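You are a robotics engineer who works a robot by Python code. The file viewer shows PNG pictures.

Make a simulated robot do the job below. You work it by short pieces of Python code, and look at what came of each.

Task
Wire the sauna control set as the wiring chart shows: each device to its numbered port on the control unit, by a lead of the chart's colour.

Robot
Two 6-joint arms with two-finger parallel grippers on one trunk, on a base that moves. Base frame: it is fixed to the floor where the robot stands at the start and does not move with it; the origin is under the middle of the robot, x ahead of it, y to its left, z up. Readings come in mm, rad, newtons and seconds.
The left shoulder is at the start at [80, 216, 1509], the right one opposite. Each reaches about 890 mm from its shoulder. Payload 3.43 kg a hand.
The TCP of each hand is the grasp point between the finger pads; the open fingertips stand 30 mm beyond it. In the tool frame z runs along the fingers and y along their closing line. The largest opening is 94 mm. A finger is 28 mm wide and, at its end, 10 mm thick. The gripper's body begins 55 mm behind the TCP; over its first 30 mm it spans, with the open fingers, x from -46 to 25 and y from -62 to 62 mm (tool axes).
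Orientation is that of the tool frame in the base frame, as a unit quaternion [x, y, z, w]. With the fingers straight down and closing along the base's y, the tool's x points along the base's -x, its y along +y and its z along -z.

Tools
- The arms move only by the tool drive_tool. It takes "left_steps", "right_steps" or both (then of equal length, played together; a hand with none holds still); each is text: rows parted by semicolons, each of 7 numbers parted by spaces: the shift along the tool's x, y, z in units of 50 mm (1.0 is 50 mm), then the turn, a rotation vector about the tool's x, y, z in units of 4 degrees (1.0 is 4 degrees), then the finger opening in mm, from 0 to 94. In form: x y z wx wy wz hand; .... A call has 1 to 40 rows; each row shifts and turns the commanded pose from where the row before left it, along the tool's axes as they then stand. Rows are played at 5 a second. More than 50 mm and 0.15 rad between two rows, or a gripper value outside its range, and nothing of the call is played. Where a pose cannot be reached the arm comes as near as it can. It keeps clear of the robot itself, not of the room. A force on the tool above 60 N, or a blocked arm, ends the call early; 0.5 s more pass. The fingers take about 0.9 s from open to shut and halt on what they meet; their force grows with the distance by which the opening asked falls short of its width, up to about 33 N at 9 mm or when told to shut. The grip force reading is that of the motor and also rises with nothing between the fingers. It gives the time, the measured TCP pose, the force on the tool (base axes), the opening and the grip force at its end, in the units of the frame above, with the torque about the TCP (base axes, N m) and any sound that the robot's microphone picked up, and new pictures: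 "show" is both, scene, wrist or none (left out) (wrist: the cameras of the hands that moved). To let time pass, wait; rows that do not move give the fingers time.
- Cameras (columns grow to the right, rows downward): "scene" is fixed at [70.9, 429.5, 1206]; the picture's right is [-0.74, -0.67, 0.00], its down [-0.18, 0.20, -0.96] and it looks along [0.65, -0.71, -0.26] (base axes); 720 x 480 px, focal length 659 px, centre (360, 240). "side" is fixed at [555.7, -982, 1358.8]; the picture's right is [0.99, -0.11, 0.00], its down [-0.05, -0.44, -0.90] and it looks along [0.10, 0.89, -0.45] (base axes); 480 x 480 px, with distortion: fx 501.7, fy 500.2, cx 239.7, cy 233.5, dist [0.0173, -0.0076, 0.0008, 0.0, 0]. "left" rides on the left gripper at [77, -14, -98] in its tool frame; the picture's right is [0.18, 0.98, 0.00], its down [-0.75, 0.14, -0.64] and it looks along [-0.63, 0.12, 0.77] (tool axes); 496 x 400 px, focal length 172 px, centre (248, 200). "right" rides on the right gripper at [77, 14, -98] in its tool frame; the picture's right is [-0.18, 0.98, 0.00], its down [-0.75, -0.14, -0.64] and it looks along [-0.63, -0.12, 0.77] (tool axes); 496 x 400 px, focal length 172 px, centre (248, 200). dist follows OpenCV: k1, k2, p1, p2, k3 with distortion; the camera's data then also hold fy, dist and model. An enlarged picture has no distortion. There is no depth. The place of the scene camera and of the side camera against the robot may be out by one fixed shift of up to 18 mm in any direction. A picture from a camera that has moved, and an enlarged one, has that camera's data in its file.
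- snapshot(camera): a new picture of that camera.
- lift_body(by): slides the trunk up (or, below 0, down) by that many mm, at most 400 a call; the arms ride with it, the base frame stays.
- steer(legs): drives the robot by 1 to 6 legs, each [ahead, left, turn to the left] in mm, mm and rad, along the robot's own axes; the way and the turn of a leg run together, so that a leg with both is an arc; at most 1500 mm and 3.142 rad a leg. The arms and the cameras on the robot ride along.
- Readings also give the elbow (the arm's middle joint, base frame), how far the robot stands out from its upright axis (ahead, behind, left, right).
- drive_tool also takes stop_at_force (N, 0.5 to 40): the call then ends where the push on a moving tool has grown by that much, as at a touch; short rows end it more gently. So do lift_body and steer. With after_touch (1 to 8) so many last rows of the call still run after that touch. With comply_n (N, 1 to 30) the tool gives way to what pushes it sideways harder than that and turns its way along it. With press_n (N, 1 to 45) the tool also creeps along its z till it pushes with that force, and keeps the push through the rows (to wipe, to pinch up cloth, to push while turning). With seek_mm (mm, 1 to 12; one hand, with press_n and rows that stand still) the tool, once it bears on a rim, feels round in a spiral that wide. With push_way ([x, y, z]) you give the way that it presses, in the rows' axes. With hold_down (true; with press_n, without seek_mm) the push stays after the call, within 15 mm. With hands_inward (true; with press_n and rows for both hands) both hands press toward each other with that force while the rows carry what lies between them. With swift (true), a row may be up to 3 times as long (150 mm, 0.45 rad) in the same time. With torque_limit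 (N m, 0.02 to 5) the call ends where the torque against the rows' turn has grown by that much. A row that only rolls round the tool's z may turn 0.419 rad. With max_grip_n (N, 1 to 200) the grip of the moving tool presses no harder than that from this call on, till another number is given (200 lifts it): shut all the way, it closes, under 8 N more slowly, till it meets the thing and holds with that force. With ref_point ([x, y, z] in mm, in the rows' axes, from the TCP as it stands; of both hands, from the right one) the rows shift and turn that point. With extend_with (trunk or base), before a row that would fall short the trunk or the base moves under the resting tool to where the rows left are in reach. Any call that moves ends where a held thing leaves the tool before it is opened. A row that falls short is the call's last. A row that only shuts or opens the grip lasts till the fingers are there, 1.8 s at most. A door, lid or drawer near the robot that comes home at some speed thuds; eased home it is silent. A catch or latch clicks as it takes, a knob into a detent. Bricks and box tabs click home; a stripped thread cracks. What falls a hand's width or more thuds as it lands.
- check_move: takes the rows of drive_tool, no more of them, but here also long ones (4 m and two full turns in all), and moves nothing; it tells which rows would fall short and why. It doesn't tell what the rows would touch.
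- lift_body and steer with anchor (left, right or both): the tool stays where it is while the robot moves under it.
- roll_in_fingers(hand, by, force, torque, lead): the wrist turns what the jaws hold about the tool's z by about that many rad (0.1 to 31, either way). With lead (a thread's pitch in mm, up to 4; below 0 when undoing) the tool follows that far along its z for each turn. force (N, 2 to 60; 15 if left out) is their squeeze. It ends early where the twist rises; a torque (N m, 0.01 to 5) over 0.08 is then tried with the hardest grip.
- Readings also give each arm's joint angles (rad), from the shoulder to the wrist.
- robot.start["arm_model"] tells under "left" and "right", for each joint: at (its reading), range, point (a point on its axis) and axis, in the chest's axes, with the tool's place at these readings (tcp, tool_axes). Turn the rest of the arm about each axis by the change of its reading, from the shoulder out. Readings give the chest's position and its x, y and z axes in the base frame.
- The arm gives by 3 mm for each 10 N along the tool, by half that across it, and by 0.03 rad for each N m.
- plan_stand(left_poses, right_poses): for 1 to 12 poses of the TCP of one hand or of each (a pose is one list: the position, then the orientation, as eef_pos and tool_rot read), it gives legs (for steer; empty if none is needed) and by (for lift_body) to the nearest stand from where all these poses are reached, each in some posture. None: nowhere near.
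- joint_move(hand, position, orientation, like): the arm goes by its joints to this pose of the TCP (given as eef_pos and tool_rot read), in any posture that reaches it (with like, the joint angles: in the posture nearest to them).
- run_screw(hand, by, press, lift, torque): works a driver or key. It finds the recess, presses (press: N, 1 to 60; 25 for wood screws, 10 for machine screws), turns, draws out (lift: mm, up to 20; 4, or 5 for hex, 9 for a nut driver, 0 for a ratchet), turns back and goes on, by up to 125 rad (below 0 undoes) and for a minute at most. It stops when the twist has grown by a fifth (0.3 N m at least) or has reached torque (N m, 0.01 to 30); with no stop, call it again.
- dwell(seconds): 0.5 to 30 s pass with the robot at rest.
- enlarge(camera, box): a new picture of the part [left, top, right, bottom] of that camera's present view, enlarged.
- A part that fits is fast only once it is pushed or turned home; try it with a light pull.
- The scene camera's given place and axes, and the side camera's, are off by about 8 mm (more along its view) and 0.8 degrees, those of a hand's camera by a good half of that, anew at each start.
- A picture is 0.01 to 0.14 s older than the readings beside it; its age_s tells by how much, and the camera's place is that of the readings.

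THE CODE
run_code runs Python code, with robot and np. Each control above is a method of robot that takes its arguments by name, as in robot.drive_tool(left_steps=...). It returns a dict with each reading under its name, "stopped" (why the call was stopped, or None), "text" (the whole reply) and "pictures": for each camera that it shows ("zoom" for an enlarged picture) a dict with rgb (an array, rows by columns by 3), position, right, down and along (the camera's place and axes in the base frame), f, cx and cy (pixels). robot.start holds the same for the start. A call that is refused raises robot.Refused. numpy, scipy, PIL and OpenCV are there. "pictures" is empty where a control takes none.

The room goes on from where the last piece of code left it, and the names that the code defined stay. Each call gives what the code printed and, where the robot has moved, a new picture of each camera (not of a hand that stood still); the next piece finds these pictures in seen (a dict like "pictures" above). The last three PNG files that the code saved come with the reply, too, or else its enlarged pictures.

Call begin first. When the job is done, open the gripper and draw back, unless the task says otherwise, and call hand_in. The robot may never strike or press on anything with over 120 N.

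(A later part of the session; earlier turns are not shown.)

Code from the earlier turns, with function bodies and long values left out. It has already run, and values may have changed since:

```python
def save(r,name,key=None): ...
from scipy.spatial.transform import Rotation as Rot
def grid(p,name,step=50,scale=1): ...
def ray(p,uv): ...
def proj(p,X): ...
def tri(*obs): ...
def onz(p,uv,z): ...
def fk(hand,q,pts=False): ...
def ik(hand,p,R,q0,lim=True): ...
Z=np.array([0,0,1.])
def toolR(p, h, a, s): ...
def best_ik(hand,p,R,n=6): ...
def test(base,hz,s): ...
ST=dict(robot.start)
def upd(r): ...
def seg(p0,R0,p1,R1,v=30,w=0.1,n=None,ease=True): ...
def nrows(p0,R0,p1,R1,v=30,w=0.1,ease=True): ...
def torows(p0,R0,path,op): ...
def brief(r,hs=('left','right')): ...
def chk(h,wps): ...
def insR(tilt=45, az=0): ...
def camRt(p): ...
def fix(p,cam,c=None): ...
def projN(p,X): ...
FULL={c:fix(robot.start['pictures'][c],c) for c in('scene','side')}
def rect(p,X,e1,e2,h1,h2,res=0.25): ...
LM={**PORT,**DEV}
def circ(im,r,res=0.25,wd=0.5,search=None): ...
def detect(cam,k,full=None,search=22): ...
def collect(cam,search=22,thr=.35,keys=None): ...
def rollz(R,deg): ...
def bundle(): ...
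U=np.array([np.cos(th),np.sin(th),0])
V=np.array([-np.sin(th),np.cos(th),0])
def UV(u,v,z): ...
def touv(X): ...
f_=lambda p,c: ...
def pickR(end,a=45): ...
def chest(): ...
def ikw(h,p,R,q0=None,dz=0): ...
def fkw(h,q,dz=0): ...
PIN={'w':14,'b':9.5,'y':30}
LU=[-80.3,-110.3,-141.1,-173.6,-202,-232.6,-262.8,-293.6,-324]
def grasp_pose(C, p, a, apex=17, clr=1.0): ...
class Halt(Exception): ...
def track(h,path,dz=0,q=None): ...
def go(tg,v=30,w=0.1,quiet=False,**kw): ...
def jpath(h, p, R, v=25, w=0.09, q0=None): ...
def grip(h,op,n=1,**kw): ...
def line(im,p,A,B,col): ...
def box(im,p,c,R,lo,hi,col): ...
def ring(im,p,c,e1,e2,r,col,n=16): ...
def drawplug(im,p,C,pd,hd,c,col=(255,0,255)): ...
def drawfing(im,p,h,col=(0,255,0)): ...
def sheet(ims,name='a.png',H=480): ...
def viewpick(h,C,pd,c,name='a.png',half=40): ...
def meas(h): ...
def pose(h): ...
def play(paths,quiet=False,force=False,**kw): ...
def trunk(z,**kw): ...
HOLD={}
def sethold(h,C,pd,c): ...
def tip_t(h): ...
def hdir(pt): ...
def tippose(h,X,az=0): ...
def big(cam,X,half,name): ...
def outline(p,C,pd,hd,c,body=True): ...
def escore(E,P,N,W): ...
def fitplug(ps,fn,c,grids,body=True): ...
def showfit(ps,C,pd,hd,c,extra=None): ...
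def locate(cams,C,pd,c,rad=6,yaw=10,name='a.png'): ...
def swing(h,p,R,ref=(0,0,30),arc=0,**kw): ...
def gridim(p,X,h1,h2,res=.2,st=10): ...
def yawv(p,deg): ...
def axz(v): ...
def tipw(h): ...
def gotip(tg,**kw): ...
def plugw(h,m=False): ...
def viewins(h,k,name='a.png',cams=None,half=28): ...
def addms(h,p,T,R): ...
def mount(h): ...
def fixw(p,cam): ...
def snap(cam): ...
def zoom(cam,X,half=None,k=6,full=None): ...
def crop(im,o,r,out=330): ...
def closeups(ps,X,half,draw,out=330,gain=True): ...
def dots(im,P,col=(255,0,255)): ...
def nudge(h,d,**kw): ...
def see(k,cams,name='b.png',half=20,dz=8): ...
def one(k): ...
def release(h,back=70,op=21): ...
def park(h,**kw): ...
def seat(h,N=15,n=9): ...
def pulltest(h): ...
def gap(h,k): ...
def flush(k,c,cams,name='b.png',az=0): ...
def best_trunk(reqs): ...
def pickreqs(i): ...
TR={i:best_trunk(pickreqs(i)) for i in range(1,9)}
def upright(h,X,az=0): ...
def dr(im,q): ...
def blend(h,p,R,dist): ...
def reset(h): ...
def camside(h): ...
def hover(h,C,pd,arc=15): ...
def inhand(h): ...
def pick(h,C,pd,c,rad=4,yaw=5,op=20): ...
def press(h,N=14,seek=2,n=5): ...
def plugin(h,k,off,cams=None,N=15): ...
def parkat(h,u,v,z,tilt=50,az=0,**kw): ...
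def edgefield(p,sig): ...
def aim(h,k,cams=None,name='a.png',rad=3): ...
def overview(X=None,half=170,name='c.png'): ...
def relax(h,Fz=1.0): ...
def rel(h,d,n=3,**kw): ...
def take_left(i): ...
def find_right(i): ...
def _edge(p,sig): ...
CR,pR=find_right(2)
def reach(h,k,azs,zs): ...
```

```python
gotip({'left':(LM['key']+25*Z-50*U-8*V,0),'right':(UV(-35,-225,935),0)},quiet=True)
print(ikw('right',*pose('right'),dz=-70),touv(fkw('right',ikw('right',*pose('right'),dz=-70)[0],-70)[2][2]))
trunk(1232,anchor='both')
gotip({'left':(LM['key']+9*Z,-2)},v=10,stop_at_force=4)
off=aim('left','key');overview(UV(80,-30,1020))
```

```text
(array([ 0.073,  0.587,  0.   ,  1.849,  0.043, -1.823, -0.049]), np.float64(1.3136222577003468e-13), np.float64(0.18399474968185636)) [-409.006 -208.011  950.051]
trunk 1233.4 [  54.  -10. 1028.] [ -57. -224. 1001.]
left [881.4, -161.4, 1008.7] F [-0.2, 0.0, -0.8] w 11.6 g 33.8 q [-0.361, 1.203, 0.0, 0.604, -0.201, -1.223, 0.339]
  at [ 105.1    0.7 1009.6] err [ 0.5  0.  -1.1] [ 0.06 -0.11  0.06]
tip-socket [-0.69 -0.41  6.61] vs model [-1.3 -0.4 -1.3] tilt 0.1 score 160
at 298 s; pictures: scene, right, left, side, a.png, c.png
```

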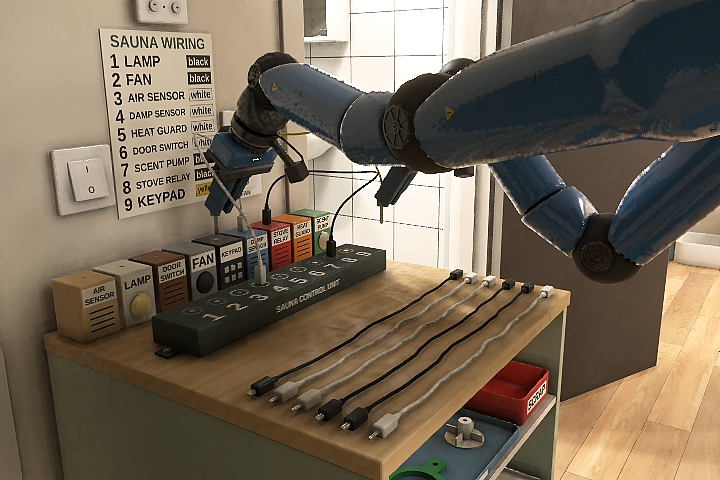

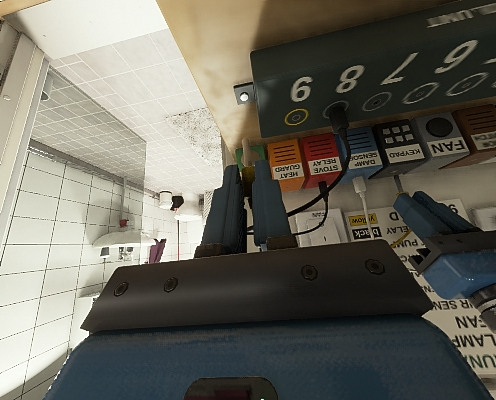

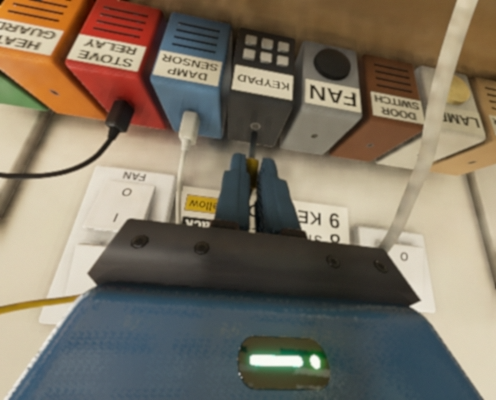

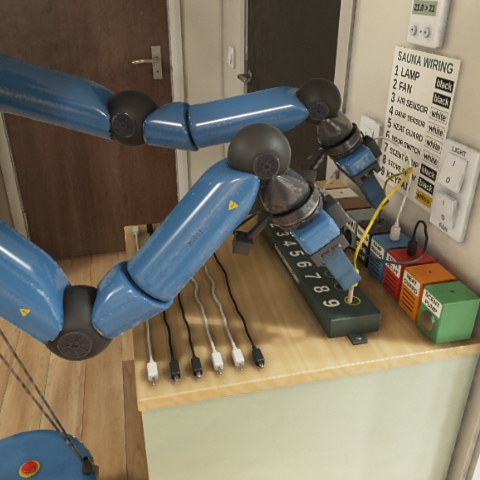

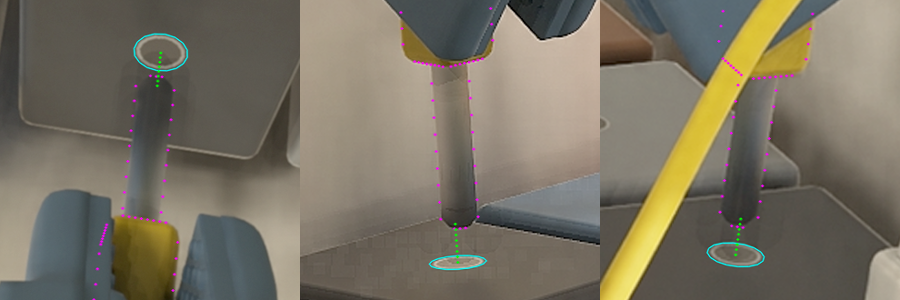

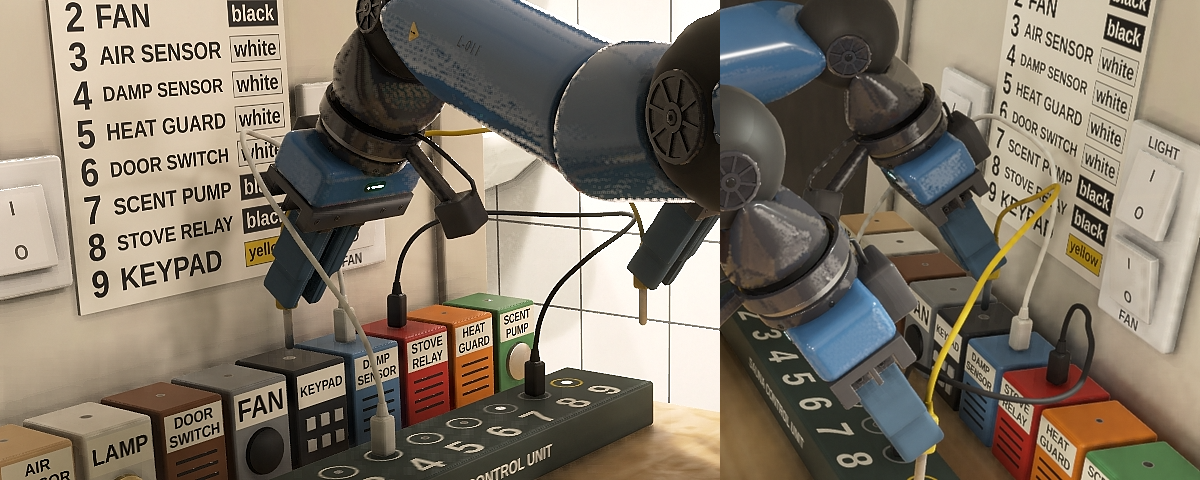

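```python
def press(h,N=14,seek=2,n=5):
    T,R=pose(h);kw=dict(press_n=N,push_way=(R.T@-Z).round(4).tolist(),ref_point=(HOLD[h]['C']+13*HOLD[h]['p']).round(2).tolist())
    if seek: kw['seek_mm']=seek
    r=upd(robot.drive_tool(**{h+'_steps':';'.join(['0 0 0 0 0 0 0']*n)},**kw));reset(h)
    print([l for l in r['text'].split('\n') if l.startswith(('the ','heard','stopped'))])
    print(' moved',(touv(pose(h)[0])-touv(T)).round(1),'rot',np.degrees(Rot.from_matrix(pose(h)[1]@R.T).as_rotvec()).round(1),'F',ST[h+'_wrist_force']);return r
plugin('left','key',off)
see('key',('left','scene','side'))
```

```text
tip-socket [ 0.69 -0.05  5.22] vs model [-1.6 -0.5 -0.8] tilt 0.6 score 159
['the left tool went since the first touch: [-0.2, -0.3, -12.4]', 'heard: snap', 'stopped in row 5 (left hand): it sank and bears again, or is held from two sides; the commanded pose is now the measured one']
 moved [ -2.2  -0.6 -36.2] rot [0.2 0.1 0.1] F [-3.1, -0.1, 3.1]
 seat [-0.5 -0.2 -0.3] [-6.2, 1.2, 14.4]
depth 31.3 of 30.0
 F [-0.1, -2.0, 3.1] F [0.2, 1.9, 0.0] F [-1.5, 1.0, -3.5]depth after pull 31.0
at 310 s; pictures: scene, left, side, a.png, b.png
```

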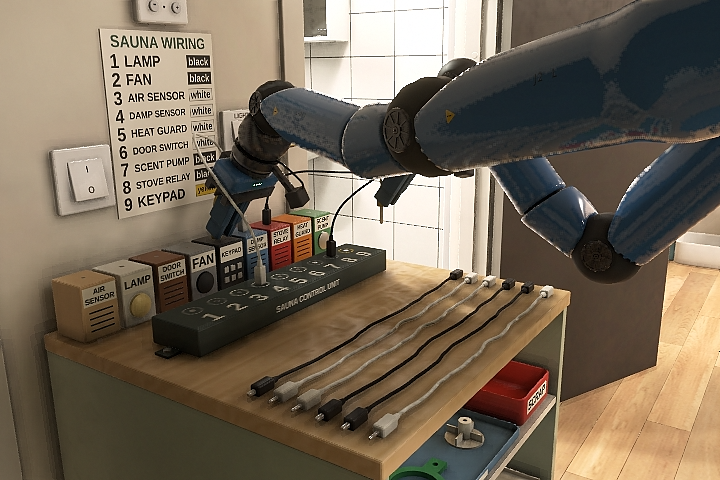

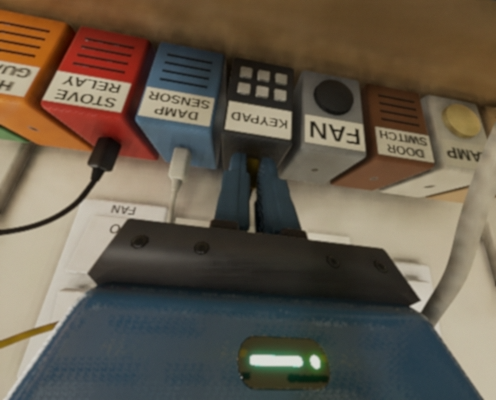

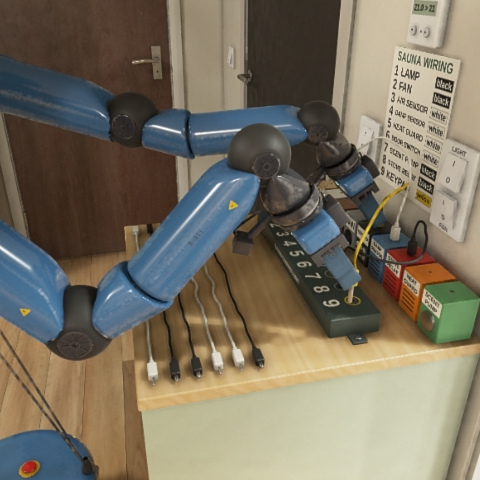

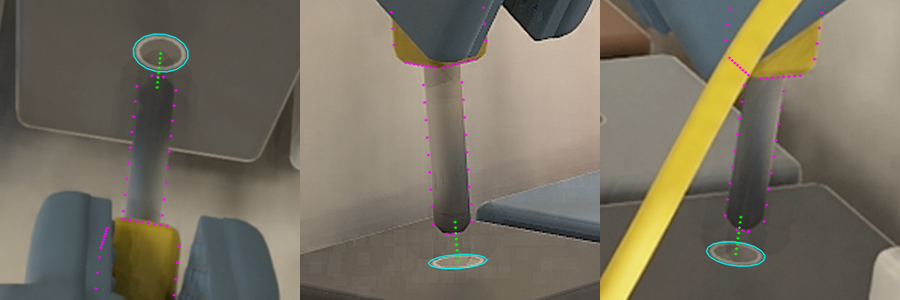

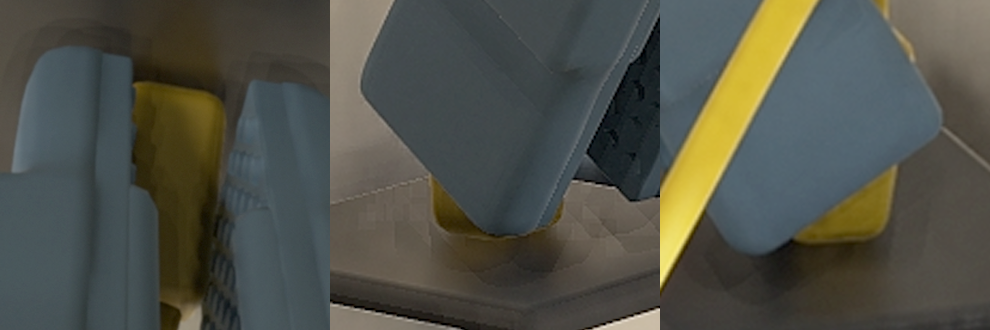

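```python
def guarded(h,p,R=None,v=8,F=3):
    r=go({h:(p,R)},v=v,stop_at_force=F,quiet=True)
    if r['stopped']: raise Halt('snag?')
def release(h,back=55,op=21):
    relax(h);grip(h,op);reset(h);T,R=pose(h)
    guarded(h,T-R[:,2]*back,R)
def backout(h,d=90,up=10):
    T,R=pose(h);hz=R[:,2]*[1,1,0];hz/=np.linalg.norm(hz);guarded(h,T-d*hz+up*Z,R,v=12)
release('left');flush('key','y',('left','scene','side'))
trunk(1300,anchor='both');backout('left',110,0)
parkat('left',-150,215,1010)
gotip({'right':(LM[9]+25*Z-12*U-8*V,10)},v=12,quiet=True)
gotip({'right':(LM[9]+8*Z,10)},v=10,stop_at_force=4)
off=aim('right',9);overview(UV(60,-80,1000))
```

```text
F [1.5, -0.4, 2.2]left [880.2, -159.3, 970.1] F [-0.6, 1.3, -0.5] w 20.8 g 0.0 q [-0.36, 1.183, 0.0, 0.524, -0.211, -1.127, 0.358]
trunk 1297.2 [  75.    2. 1015.] [ -57. -224.  999.]
right [776.6, -349.8, 968.8] F [-0.6, -0.6, -0.9] w 11.9 g 32.9 q [0.0, 0.518, 0.0, 1.604, 0.096, -1.522, -0.152]
  at [ -22.9 -171.9  968.6] err [-0.5 -0.2  0.1] [-0.19  0.04  0.01]
tip-socket [-0.8  -0.18  7.85] vs model [-0.2  0.1 -0.2] tilt -0.1 score 163
at 328 s; pictures: scene, right, left, side, b.png, a.png, c.png
```

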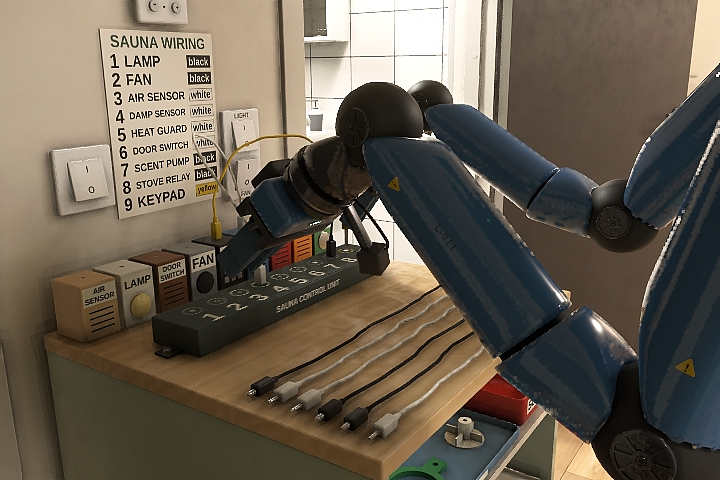

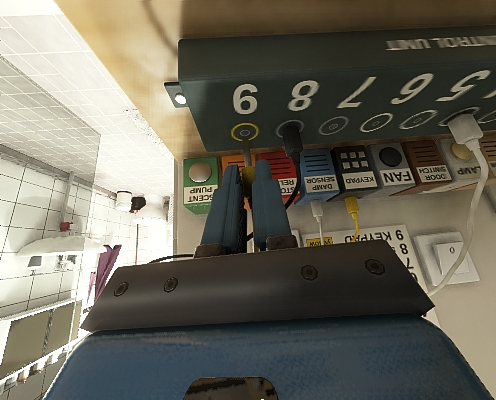

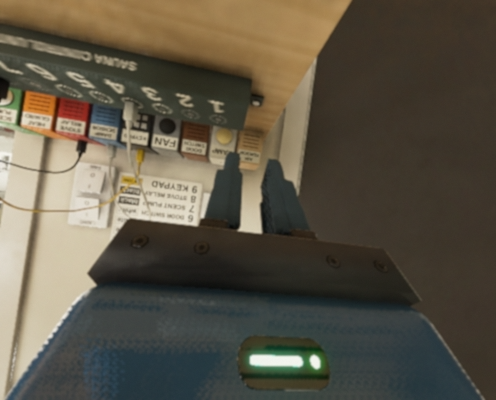

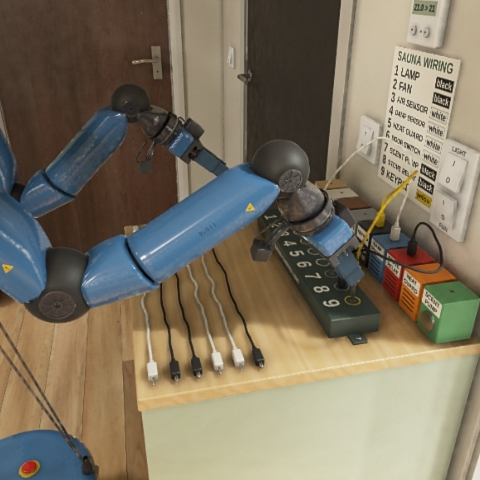

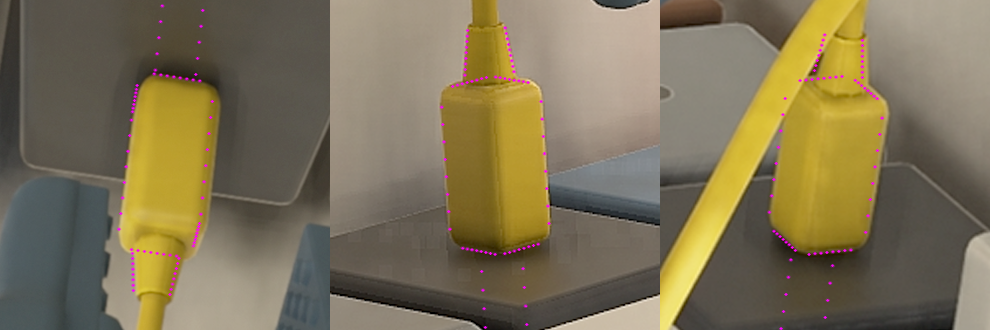

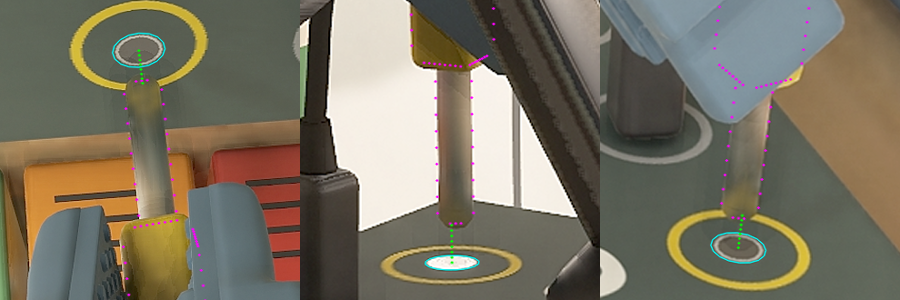

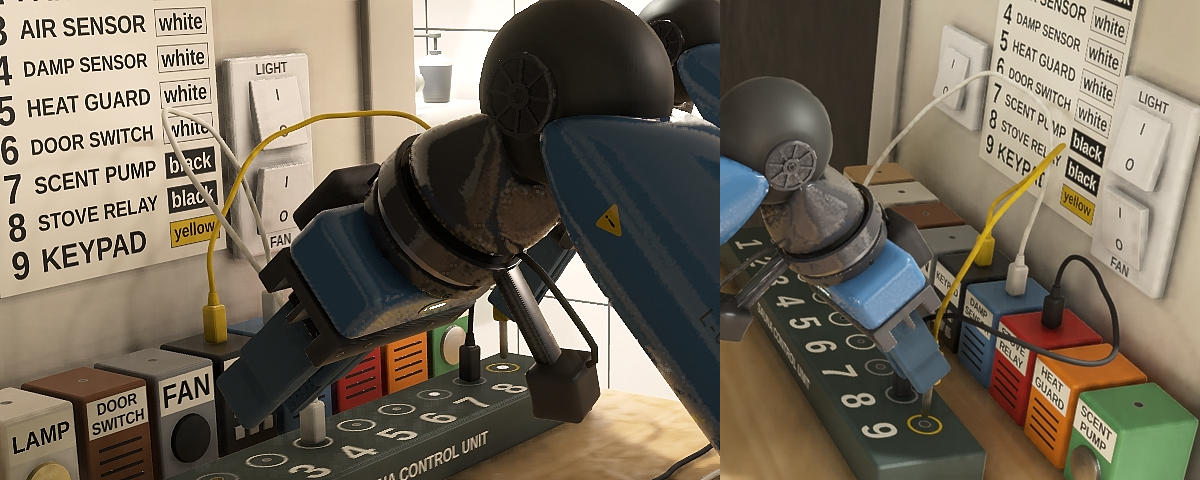

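```python
plugin('right',9,off,cams=('right','side'))
release('right');flush(9,'y',('right','scene','side'),az=10)
backout('right',70,10);parkat('right',-170,-260,1000)
trunk(TR[3][1])
overview(UV(60,-50,1000))
```

```text
tip-socket [ 0.92 -0.4   4.98] vs model [ 0.1  0.1 -0.8] tilt -1.1 score 86
['the right tool went since the first touch: [-0.3, 0.6, -12.4]', 'heard: snap', 'stopped in row 5 (right hand): it sank and bears again, or is held from two sides; the commanded pose is now the measured one']
 moved [ -1.1   0.4 -35.7] rot [ 0.1 -0.5 -0.5] F [-2.4, -0.2, 1.8]
 seat [-0.5 -0.1 -0.4] [-4.0, -1.0, 14.8]
depth 31.1 of 30.0
 F [-1.3, -1.4, 2.5] F [-1.1, -0.1, -1.7] F [-1.1, 1.3, -6.6]depth after pull 30.6
 F [-0.5, 1.4, 1.6]right [777.5, -349.3, 928.6] F [0.4, 0.9, -0.6] w 21.1 g 0.0 q [-0.002, 0.471, 0.0, 1.55, 0.089, -1.41, -0.154]
trunk 1439.0 [-152.  215. 1152.] [-172. -260. 1141.]
at 352 s; pictures: scene, right, left, side, a.png, b.png, c.png
```

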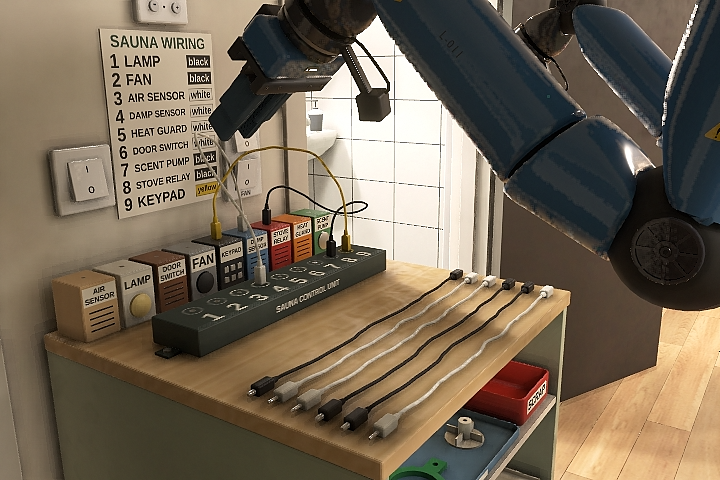

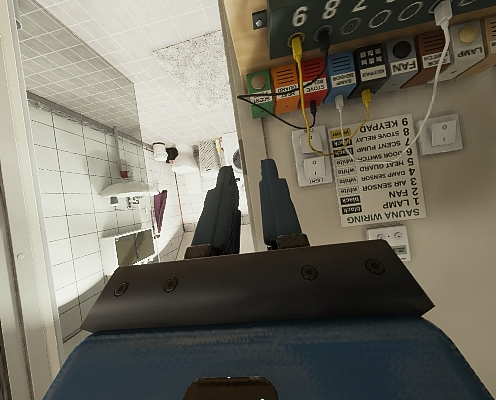

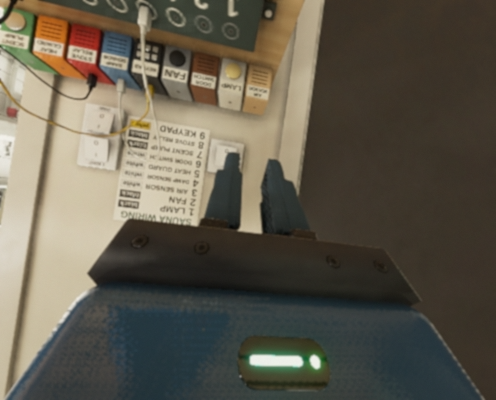

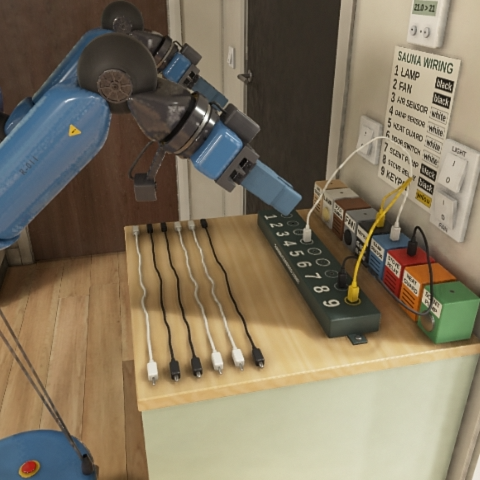

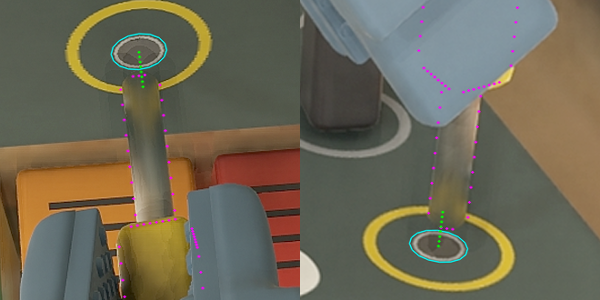

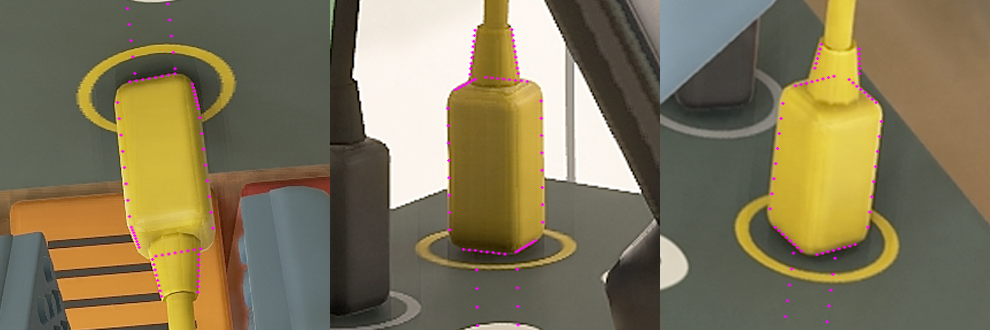

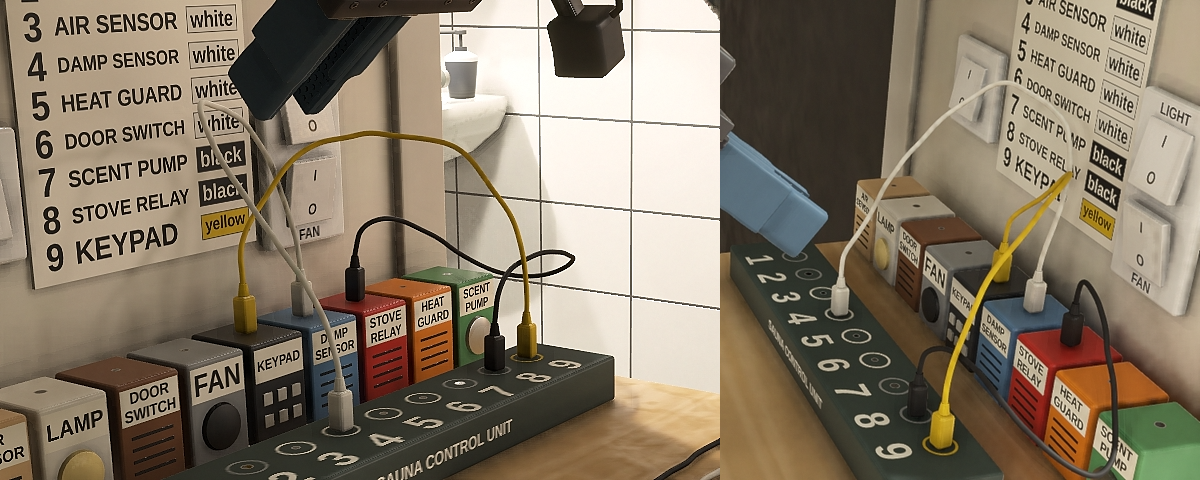

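```python
OV=[None,None]
def overview(X=None,half=170,name='c.png'):
    X=UV(60,-50,1000) if X is None else X
    OV[0]=zoom('scene',X,half=half);OV[1]=zoom('side',X,half=half*1.1)
    if name: sheet([OV[0]['rgb'],OV[1]['rgb']],name,480)
overview(name=None)
def dense(P,n):
    P=np.array(P,float);s=np.r_[0,np.cumsum(np.linalg.norm(np.diff(P,axis=0),axis=1))];t=np.linspace(0,s[-1],n)
    from scipy.interpolate import CubicSpline
    return CubicSpline(s,P)(t)
def curve3(a,b,n=60):
    A=dense(a,n);B=dense(np.array(b)-[720,0],n);D=np.zeros((n,n));X={}
    for i in range(n):
        for j in range(n): X[i,j],e=tri((OV[0],A[i]),(OV[1],B[j]));D[i,j]=e[0]+.2
    S=np.full((n+1,n+1),1e9);S[0,0]=0
    for i in range(n):
        for j in range(n): S[i+1,j+1]=D[i,j]+min(S[i,j],S[i+1,j],S[i,j+1])
    i=j=n;out=[]
    while i>0 and j>0:
        out.append(touv(X[i-1,j-1]));k=np.argmin([S[i-1,j-1],S[i,j-1],S[i-1,j]]);i,j=[(i-1,j-1),(i,j-1),(i-1,j)][k]
    out=np.array(out[::-1]);s=np.r_[0,np.cumsum(np.linalg.norm(np.diff(out,axis=0),axis=1))]
    return np.array([np.interp(np.linspace(0,s[-1],13),s,out[:,k]) for k in range(3)]).T
print('white',curve3([(340,378),(330,335),(305,290),(262,225),(222,165),(200,108),(222,107),(255,140),(285,195),(301,268)],[(841,274),(850,235),(885,185),(930,125),(975,90),(1008,82),(1045,105),(1071,150),(1062,195),(1037,268)]).round().astype(int).tolist())
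print('yellow',curve3([(243,283),(243,240),(265,195),(300,152),(365,134),(430,141),(485,180),(515,235),(526,310)],[(1004,240),(1008,220),(1035,203),(1060,184),(1070,174),(1045,205),(1000,255),(965,325),(945,400)]).round().astype(int).tolist())
print('black',curve3([(354,254),(360,228),(385,217),(430,232),(475,262),(530,277),(574,260),(540,252),(505,272),(496,322)],[(1075,302),(1080,284),(1095,290),(1112,340),(1116,420),(1100,472),(1070,470),(1010,405),(945,348),(920,375)]).round().astype(int).tolist())
```

```text
white [[-1, 43, 932], [5, 46, 965], [24, 49, 994], [45, 52, 1021], [66, 55, 1048], [90, 54, 1073], [115, 44, 1093], [134, 18, 1097], [141, -14, 1089], [148, -40, 1068], [142, -53, 1038], [129, -57, 1005], [126, -57, 971]]
yellow [[127, 1, 971], [131, -7, 999], [137, -30, 1020], [138, -53, 1041], [129, -77, 1059], [111, -102, 1065], [90, -124, 1066], [66, -143, 1059], [42, -153, 1044], [22, -160, 1021], [9, -166, 993], [2, -167, 963], [0, -167, 932]]
black [[126, -116, 971], [120, -131, 994], [117, -165, 992], [108, -194, 974], [96, -221, 954], [83, -248, 935], [56, -270, 933], [26, -270, 945], [14, -243, 960], [13, -210, 968], [11, -175, 970], [6, -144, 960], [-1, -128, 931]]
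at 352 s; pictures: 755_zoom.png, 756_zoom.png
```

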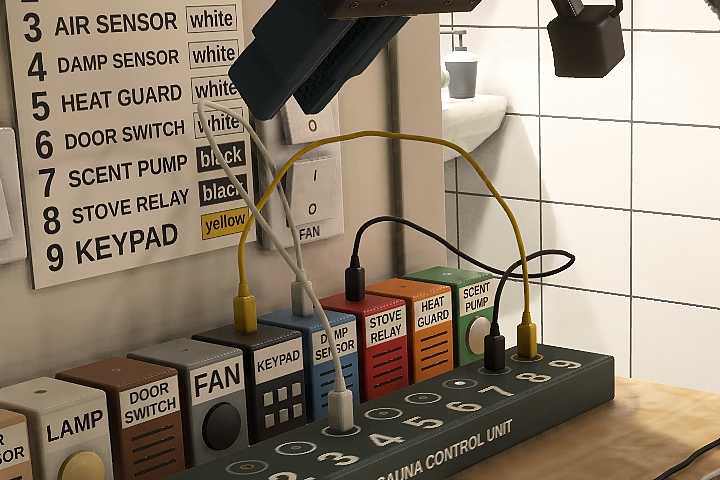

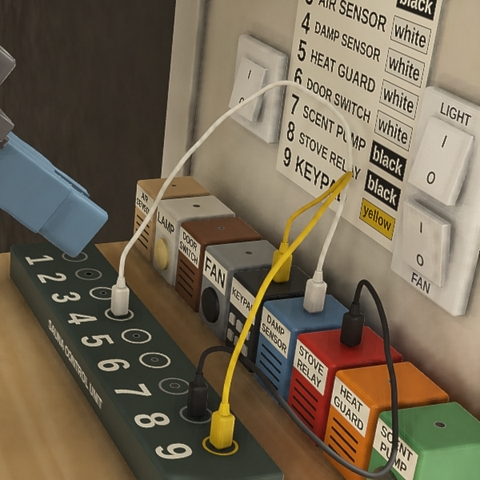

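```python
parkat('right',-200,-260,1060);parkat('left',-190,215,1030)
take_left(3)
upright('left',UV(LU[3],165,925))
CR,pR=find_right(3)
```

```text
plug [-173.6  230.9  866.3] yaw -0.4 score 41
plug [-173.   231.4  866.3] yaw 0.8 score 27
down [-0.5  0.1 -0.7] [-0.2, 0.6, 1.3]
left [577.8, 7.2, 888.9] F [0.6, -0.4, 0.9] w 11.9 g 32.9 q [-0.403, 0.56, 0.0, 0.658, -0.855, -1.677, -1.051]
in hand: shift [ 0.3 -0.2] score 17 finger clearance 3.8
left [560.7, -38.7, 971.2] F [0.2, -0.1, -1.1] w 11.9 g 33.0 q [-0.227, -0.045, 0.0, 1.934, -0.134, -1.286, 0.222]
  at [-195.9  165.2  971.1] err [0.3 0.2 0.3] [ 0.05 -0.19 -0.19]
plug [-170.  -225.8  865.5] yaw -3.6 score 44
at 382 s; pictures: scene, right, left, side, b.png, a.png
```

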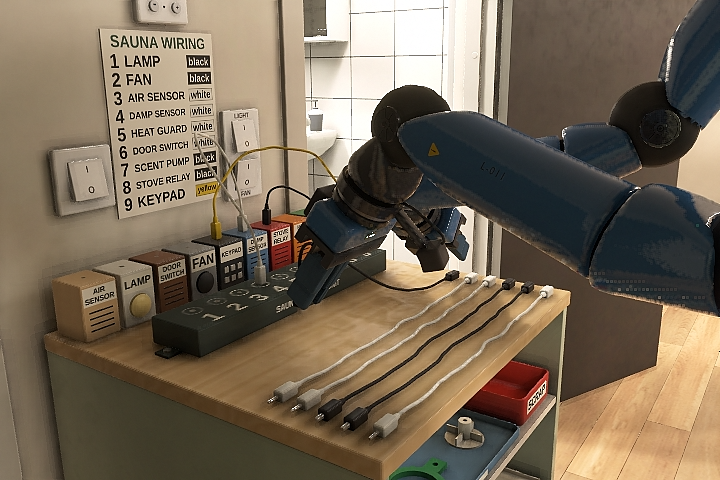

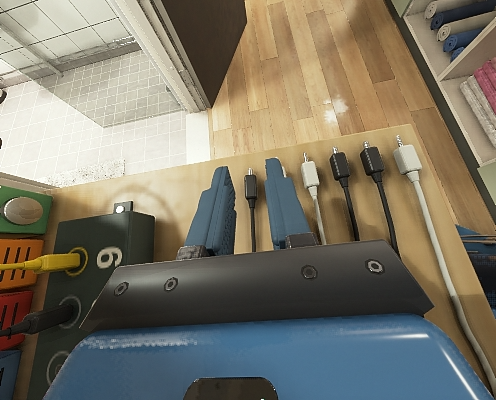

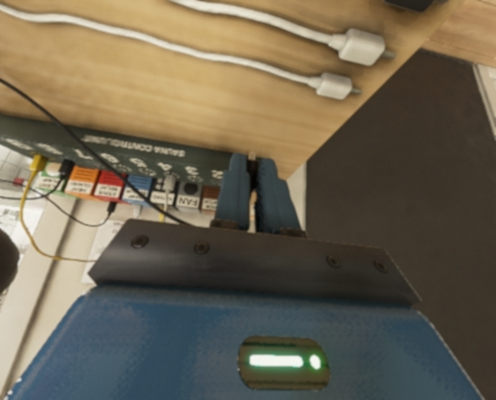

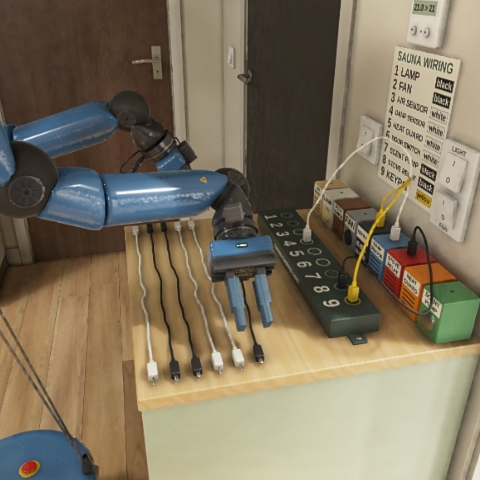

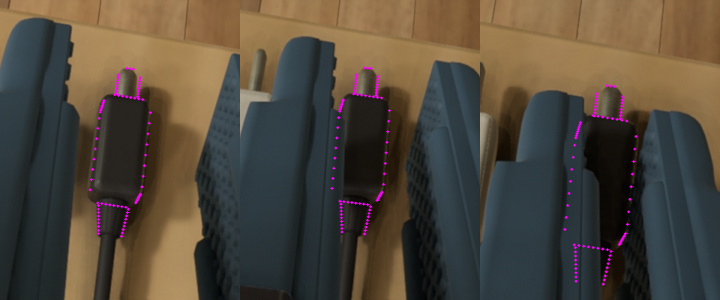

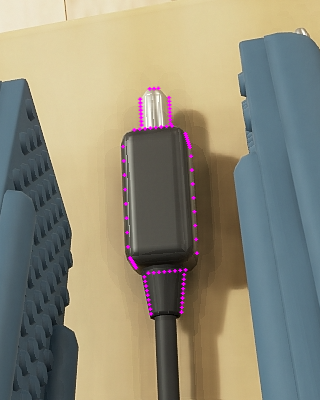

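```python
for n,a,b in [('chart bl',(35,288),(276,176)),('light rocker tl',(279,63),(431,121)),('fan rocker tl',(291,152),(413,200)),('light O',(312,111),(430,172)),('fan O',(313,209),(412,249)),('light I',(305,82),(439,145))]:
    X,e=tri((OV[0],a),(OV[1],b));print(n,touv(X).round(),e)
Sf=fix(FULL['scene']['raw'],'scene')
for n,a,b in [('left O',(91.5,189.5),(244,99)),('left I',(88,169),(251,75))]:
    X,e=tri((Sf,a),(OV[1],b));print(n,touv(X).round(),e)
pick('right',CR,pR,'b',rad=2,yaw=0)
upright('right',UV(-150,-120,945))
reach('left','fan',(-30,-40),(1340,1300,1260));reach('right',2,(0,-10,-20,-30),(1300,1260,1220))
```

```text
chart bl [185. 128. 981.] [3.31, 3.31]
light rocker tl [ 174.  -98. 1110.] [6.9, 6.9]
fan rocker tl [ 170. -100. 1046.] [3.24, 3.24]
light O [ 165. -120. 1076.] [3.31, 3.31]
fan O [ 166. -114. 1006.] [2.97, 2.97]
light I [ 169. -119. 1097.] [4.59, 4.59]
left O [ 168.  179. 1038.] [1.67, 1.67]
left I [ 172.  178. 1063.] [0.02, 0.02]
plug [-170.  -225.8  865.5] yaw -3.5 score 44
plug [-168.6 -224.9  865.5] yaw -3.7 score 43
down [0.2 0.2 0.2] [0.6, 0.9, 2.4]
right [639.1, -397.9, 889.5] F [1.7, 0.4, 2.7] w 11.7 g 33.5 q [-0.312, 0.565, 0.0, 0.646, -0.871, -1.653, -1.058]
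in hand: shift [-0.   0.1] score 19 finger clearance 3.4
right [622.3, -318.7, 989.3] F [-1.0, -1.2, -0.5] w 11.7 g 33.0 q [-0.199, 0.026, 0.0, 1.913, -0.115, -1.337, 0.19]
  at [-172.4 -120.4  989.5] err [ 0.3 -0.4 -1. ] [ 0.12 -0.1   0.23]
left fan -30   z1340 e2 elbow 0.22 m0.18  z1300 e0 elbow 0.53 m0.49  z1260 e0 elbow 0.66 m0.63
left fan -40   z1340 e11 elbow 0.22 m0.18  z1300 e2 elbow 0.22 m0.18  z1260 e0 elbow 0.49 m0.45
right 2 0   z1300 e0 elbow 1.05 m0.73  z1260 e0 elbow 1.13 m0.63  z1220 e0 elbow 1.20 m0.53
right 2 -10   z1300 e0 elbow 0.94 m0.70  z1260 e0 elbow 1.03 m0.60  z1220 e0 elbow 1.10 m0.51
right 2 -20   z1300 e0 elbow 0.78 m0.68  z1260 e0 elbow 0.89 m0.58  z1220 e0 elbow 0.96 m0.49
right 2 -30   z1300 e0 elbow 0.48 m0.45  z1260 e0 elbow 0.66 m0.58  z1220 e0 elbow 0.77 m0.48
at 393 s; pictures: scene, right, side, a.png
```

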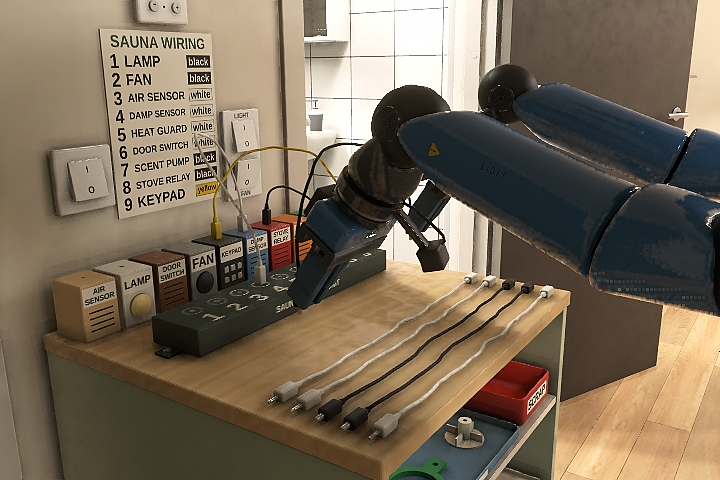

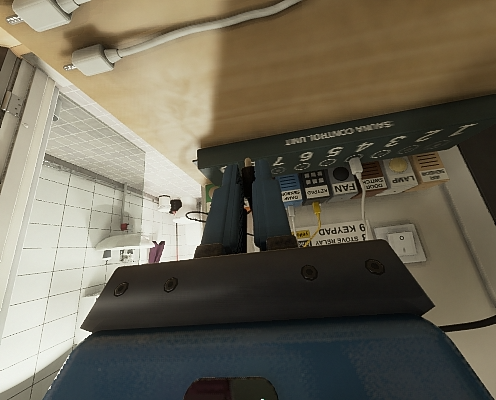

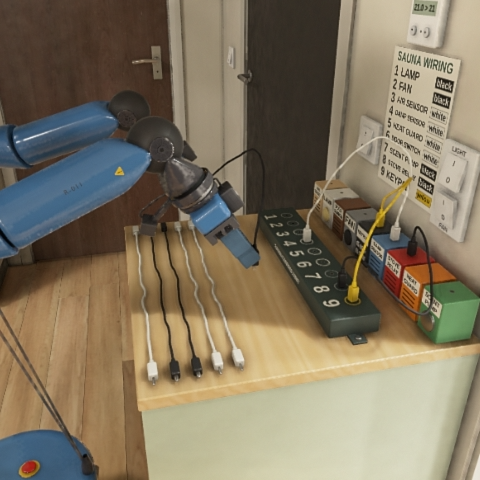

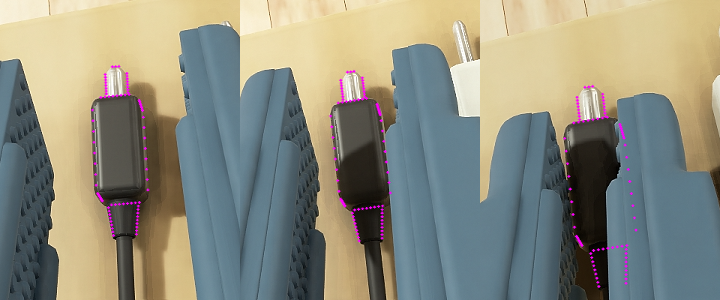

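```python
def adir(az): return yawv(U,az)
gotip({'left':(UV(-20,175,975),-38),'right':(UV(-60,-70,965),0)},quiet=True)
trunk(1270,anchor='both')
gotip({'left':(LM['fan']+25*Z-60*adir(-38),-38),'right':(UV(-50,-30,965),0)},v=15,quiet=True)
gotip({'left':(LM['fan']+8*Z,-38)},v=8,stop_at_force=4)
off=aim('left','fan');overview(UV(60,50,1020))
```

```text
trunk 1272.7 [ -38.  189. 1021.] [ -83.  -69. 1010.]
left [876.7, -89.2, 988.2] F [0.2, 1.0, -0.6] w 11.8 g 33.1 q [-0.143, 1.136, 0.0, 0.553, 0.326, -1.164, -0.576]
  at [110.   72.3 988.2] err [0.4 0.5 0. ] [-0.14 -0.03 -0.21]
tip-socket [ 0.28 -0.5   7.42] vs model [-0.2 -0.8 -0.6] tilt 0.5 score 100
at 406 s; pictures: scene, right, left, side, a.png, c.png
```

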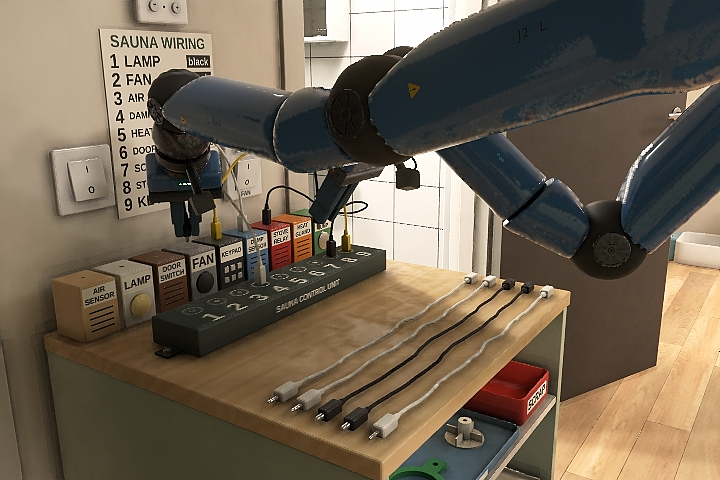

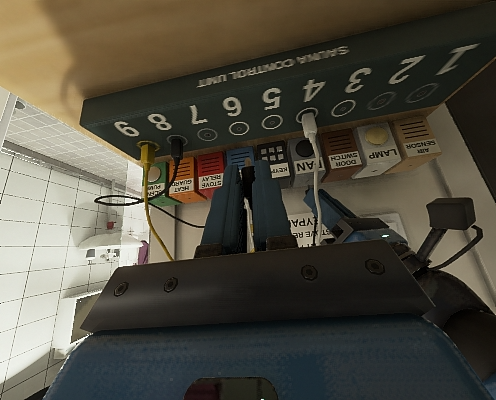

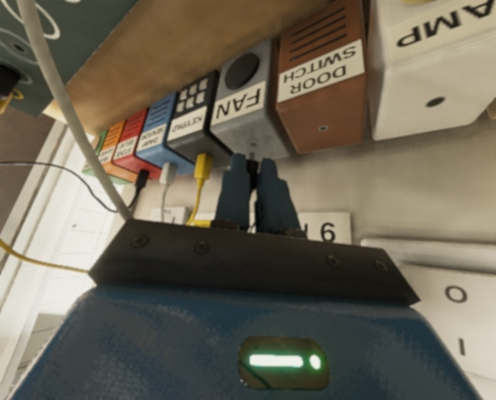

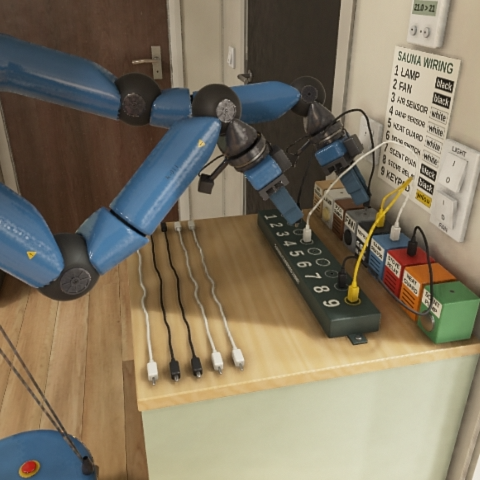

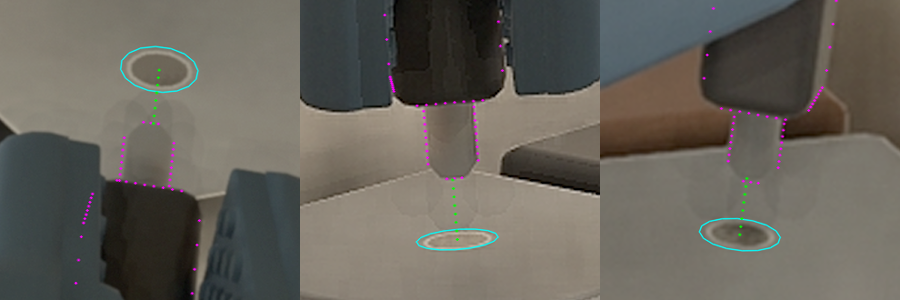

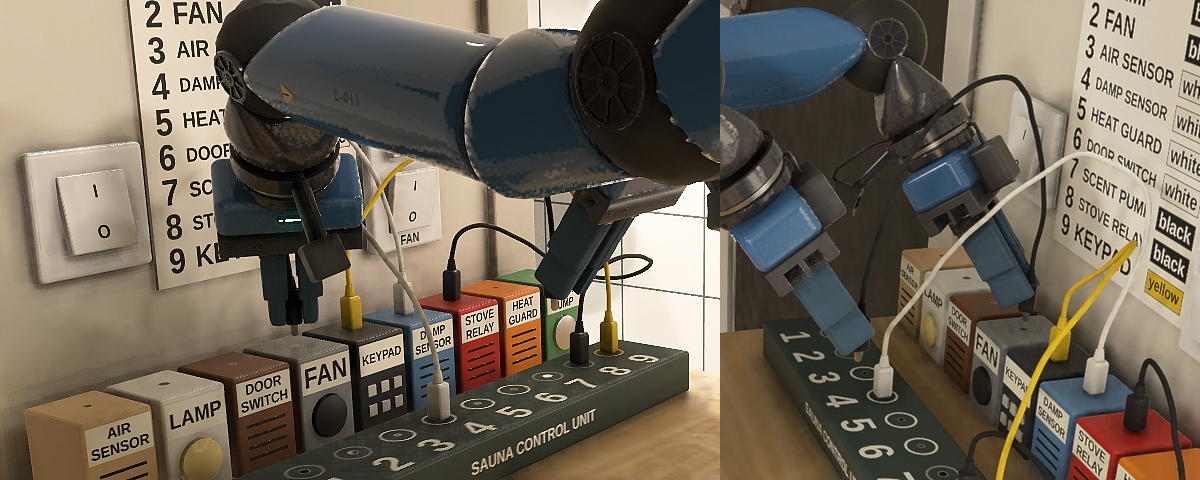

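```python
plugin('left','fan',off)
release('left');flush('fan','b',('left','scene','side'),az=-38)
backout('left',110,0);overview(UV(60,50,1020))
```

```text
['the left tool went since the first touch: [0.3, 0.3, -6.4]', 'heard: snap', 'stopped in row 5 (left hand): it sank and bears again, or is held from two sides; the commanded pose is now the measured one']
 moved [  0.1  -0.4 -17.2] rot [-0.4  0.  -0.4] F [-0.6, -0.2, -0.2]
 seat [-0.7  1.  -1. ] [-8.6, 0.1, 14.3]
depth 10.8 of 9.5
 F [-1.7, -0.1, 4.1] F [3.0, -0.7, -0.8] F [1.3, -0.6, -3.1]depth after pull 10.5
 F [0.5, 1.2, 2.1]left [876.8, -89.6, 967.8] F [-0.2, 0.0, 0.7] w 20.9 g 0.0 q [-0.141, 1.131, 0.0, 0.506, 0.339, -1.108, -0.599]
at 429 s; pictures: scene, left, side, b.png, c.png
```

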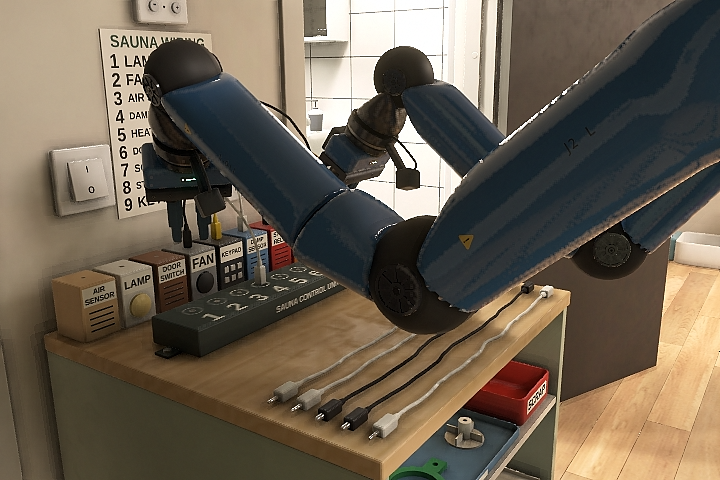

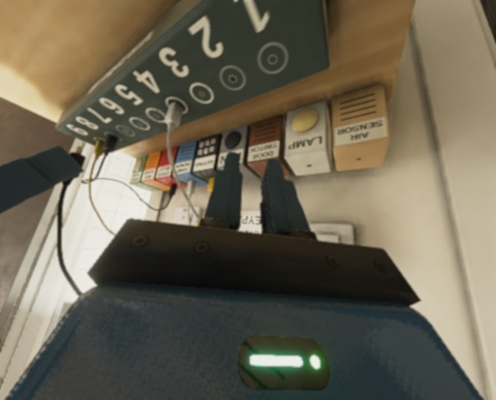

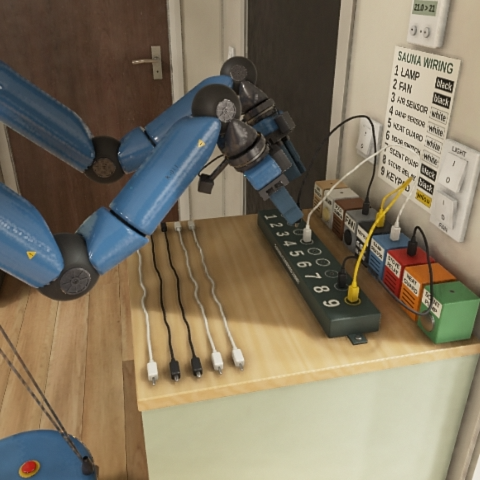

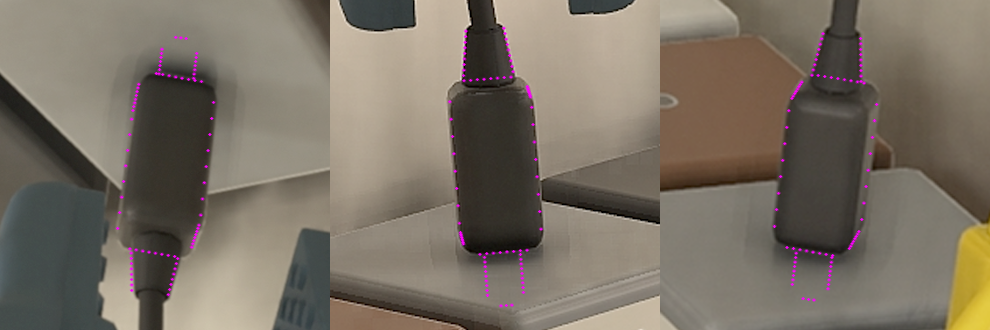

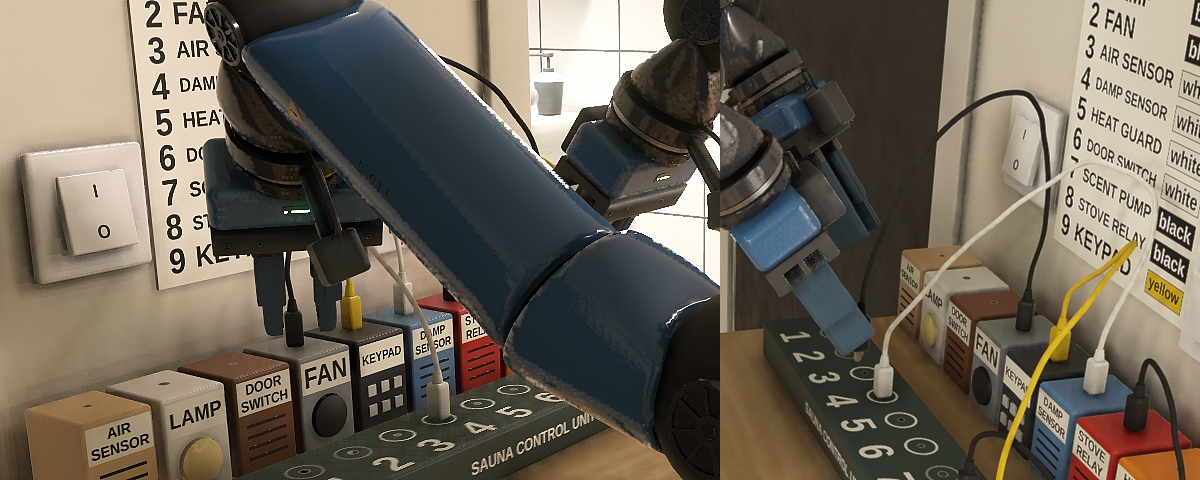

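```python
parkat('left',-60,400,1060,tilt=55,az=10)
gotip({'right':(UV(-55,110,945),-25)},v=18,quiet=True)
gotip({'right':(LM[2]+25*Z-10*U,-25)},v=12,quiet=True)
gotip({'right':(LM[2]+8*Z,-25)},v=8,stop_at_force=4)
off=aim('right',2);overview(UV(60,50,1020))
```

```text
right [739.4, -46.1, 949.1] F [0.2, -0.7, -0.7] w 11.7 g 33.4 q [-0.632, 0.955, 0.0, 0.803, -0.532, -1.456, 1.056]
  at [-20.2 134.8 949. ] err [ 0.4 -0.6  0.1] [ 0.03  0.01 -0.07]
tip-socket [-0.33 -0.88  8.34] vs model [-0.6 -0.2  0.3] tilt -0.0 score 65
at 439 s; pictures: scene, right, left, side, a.png, c.png
```

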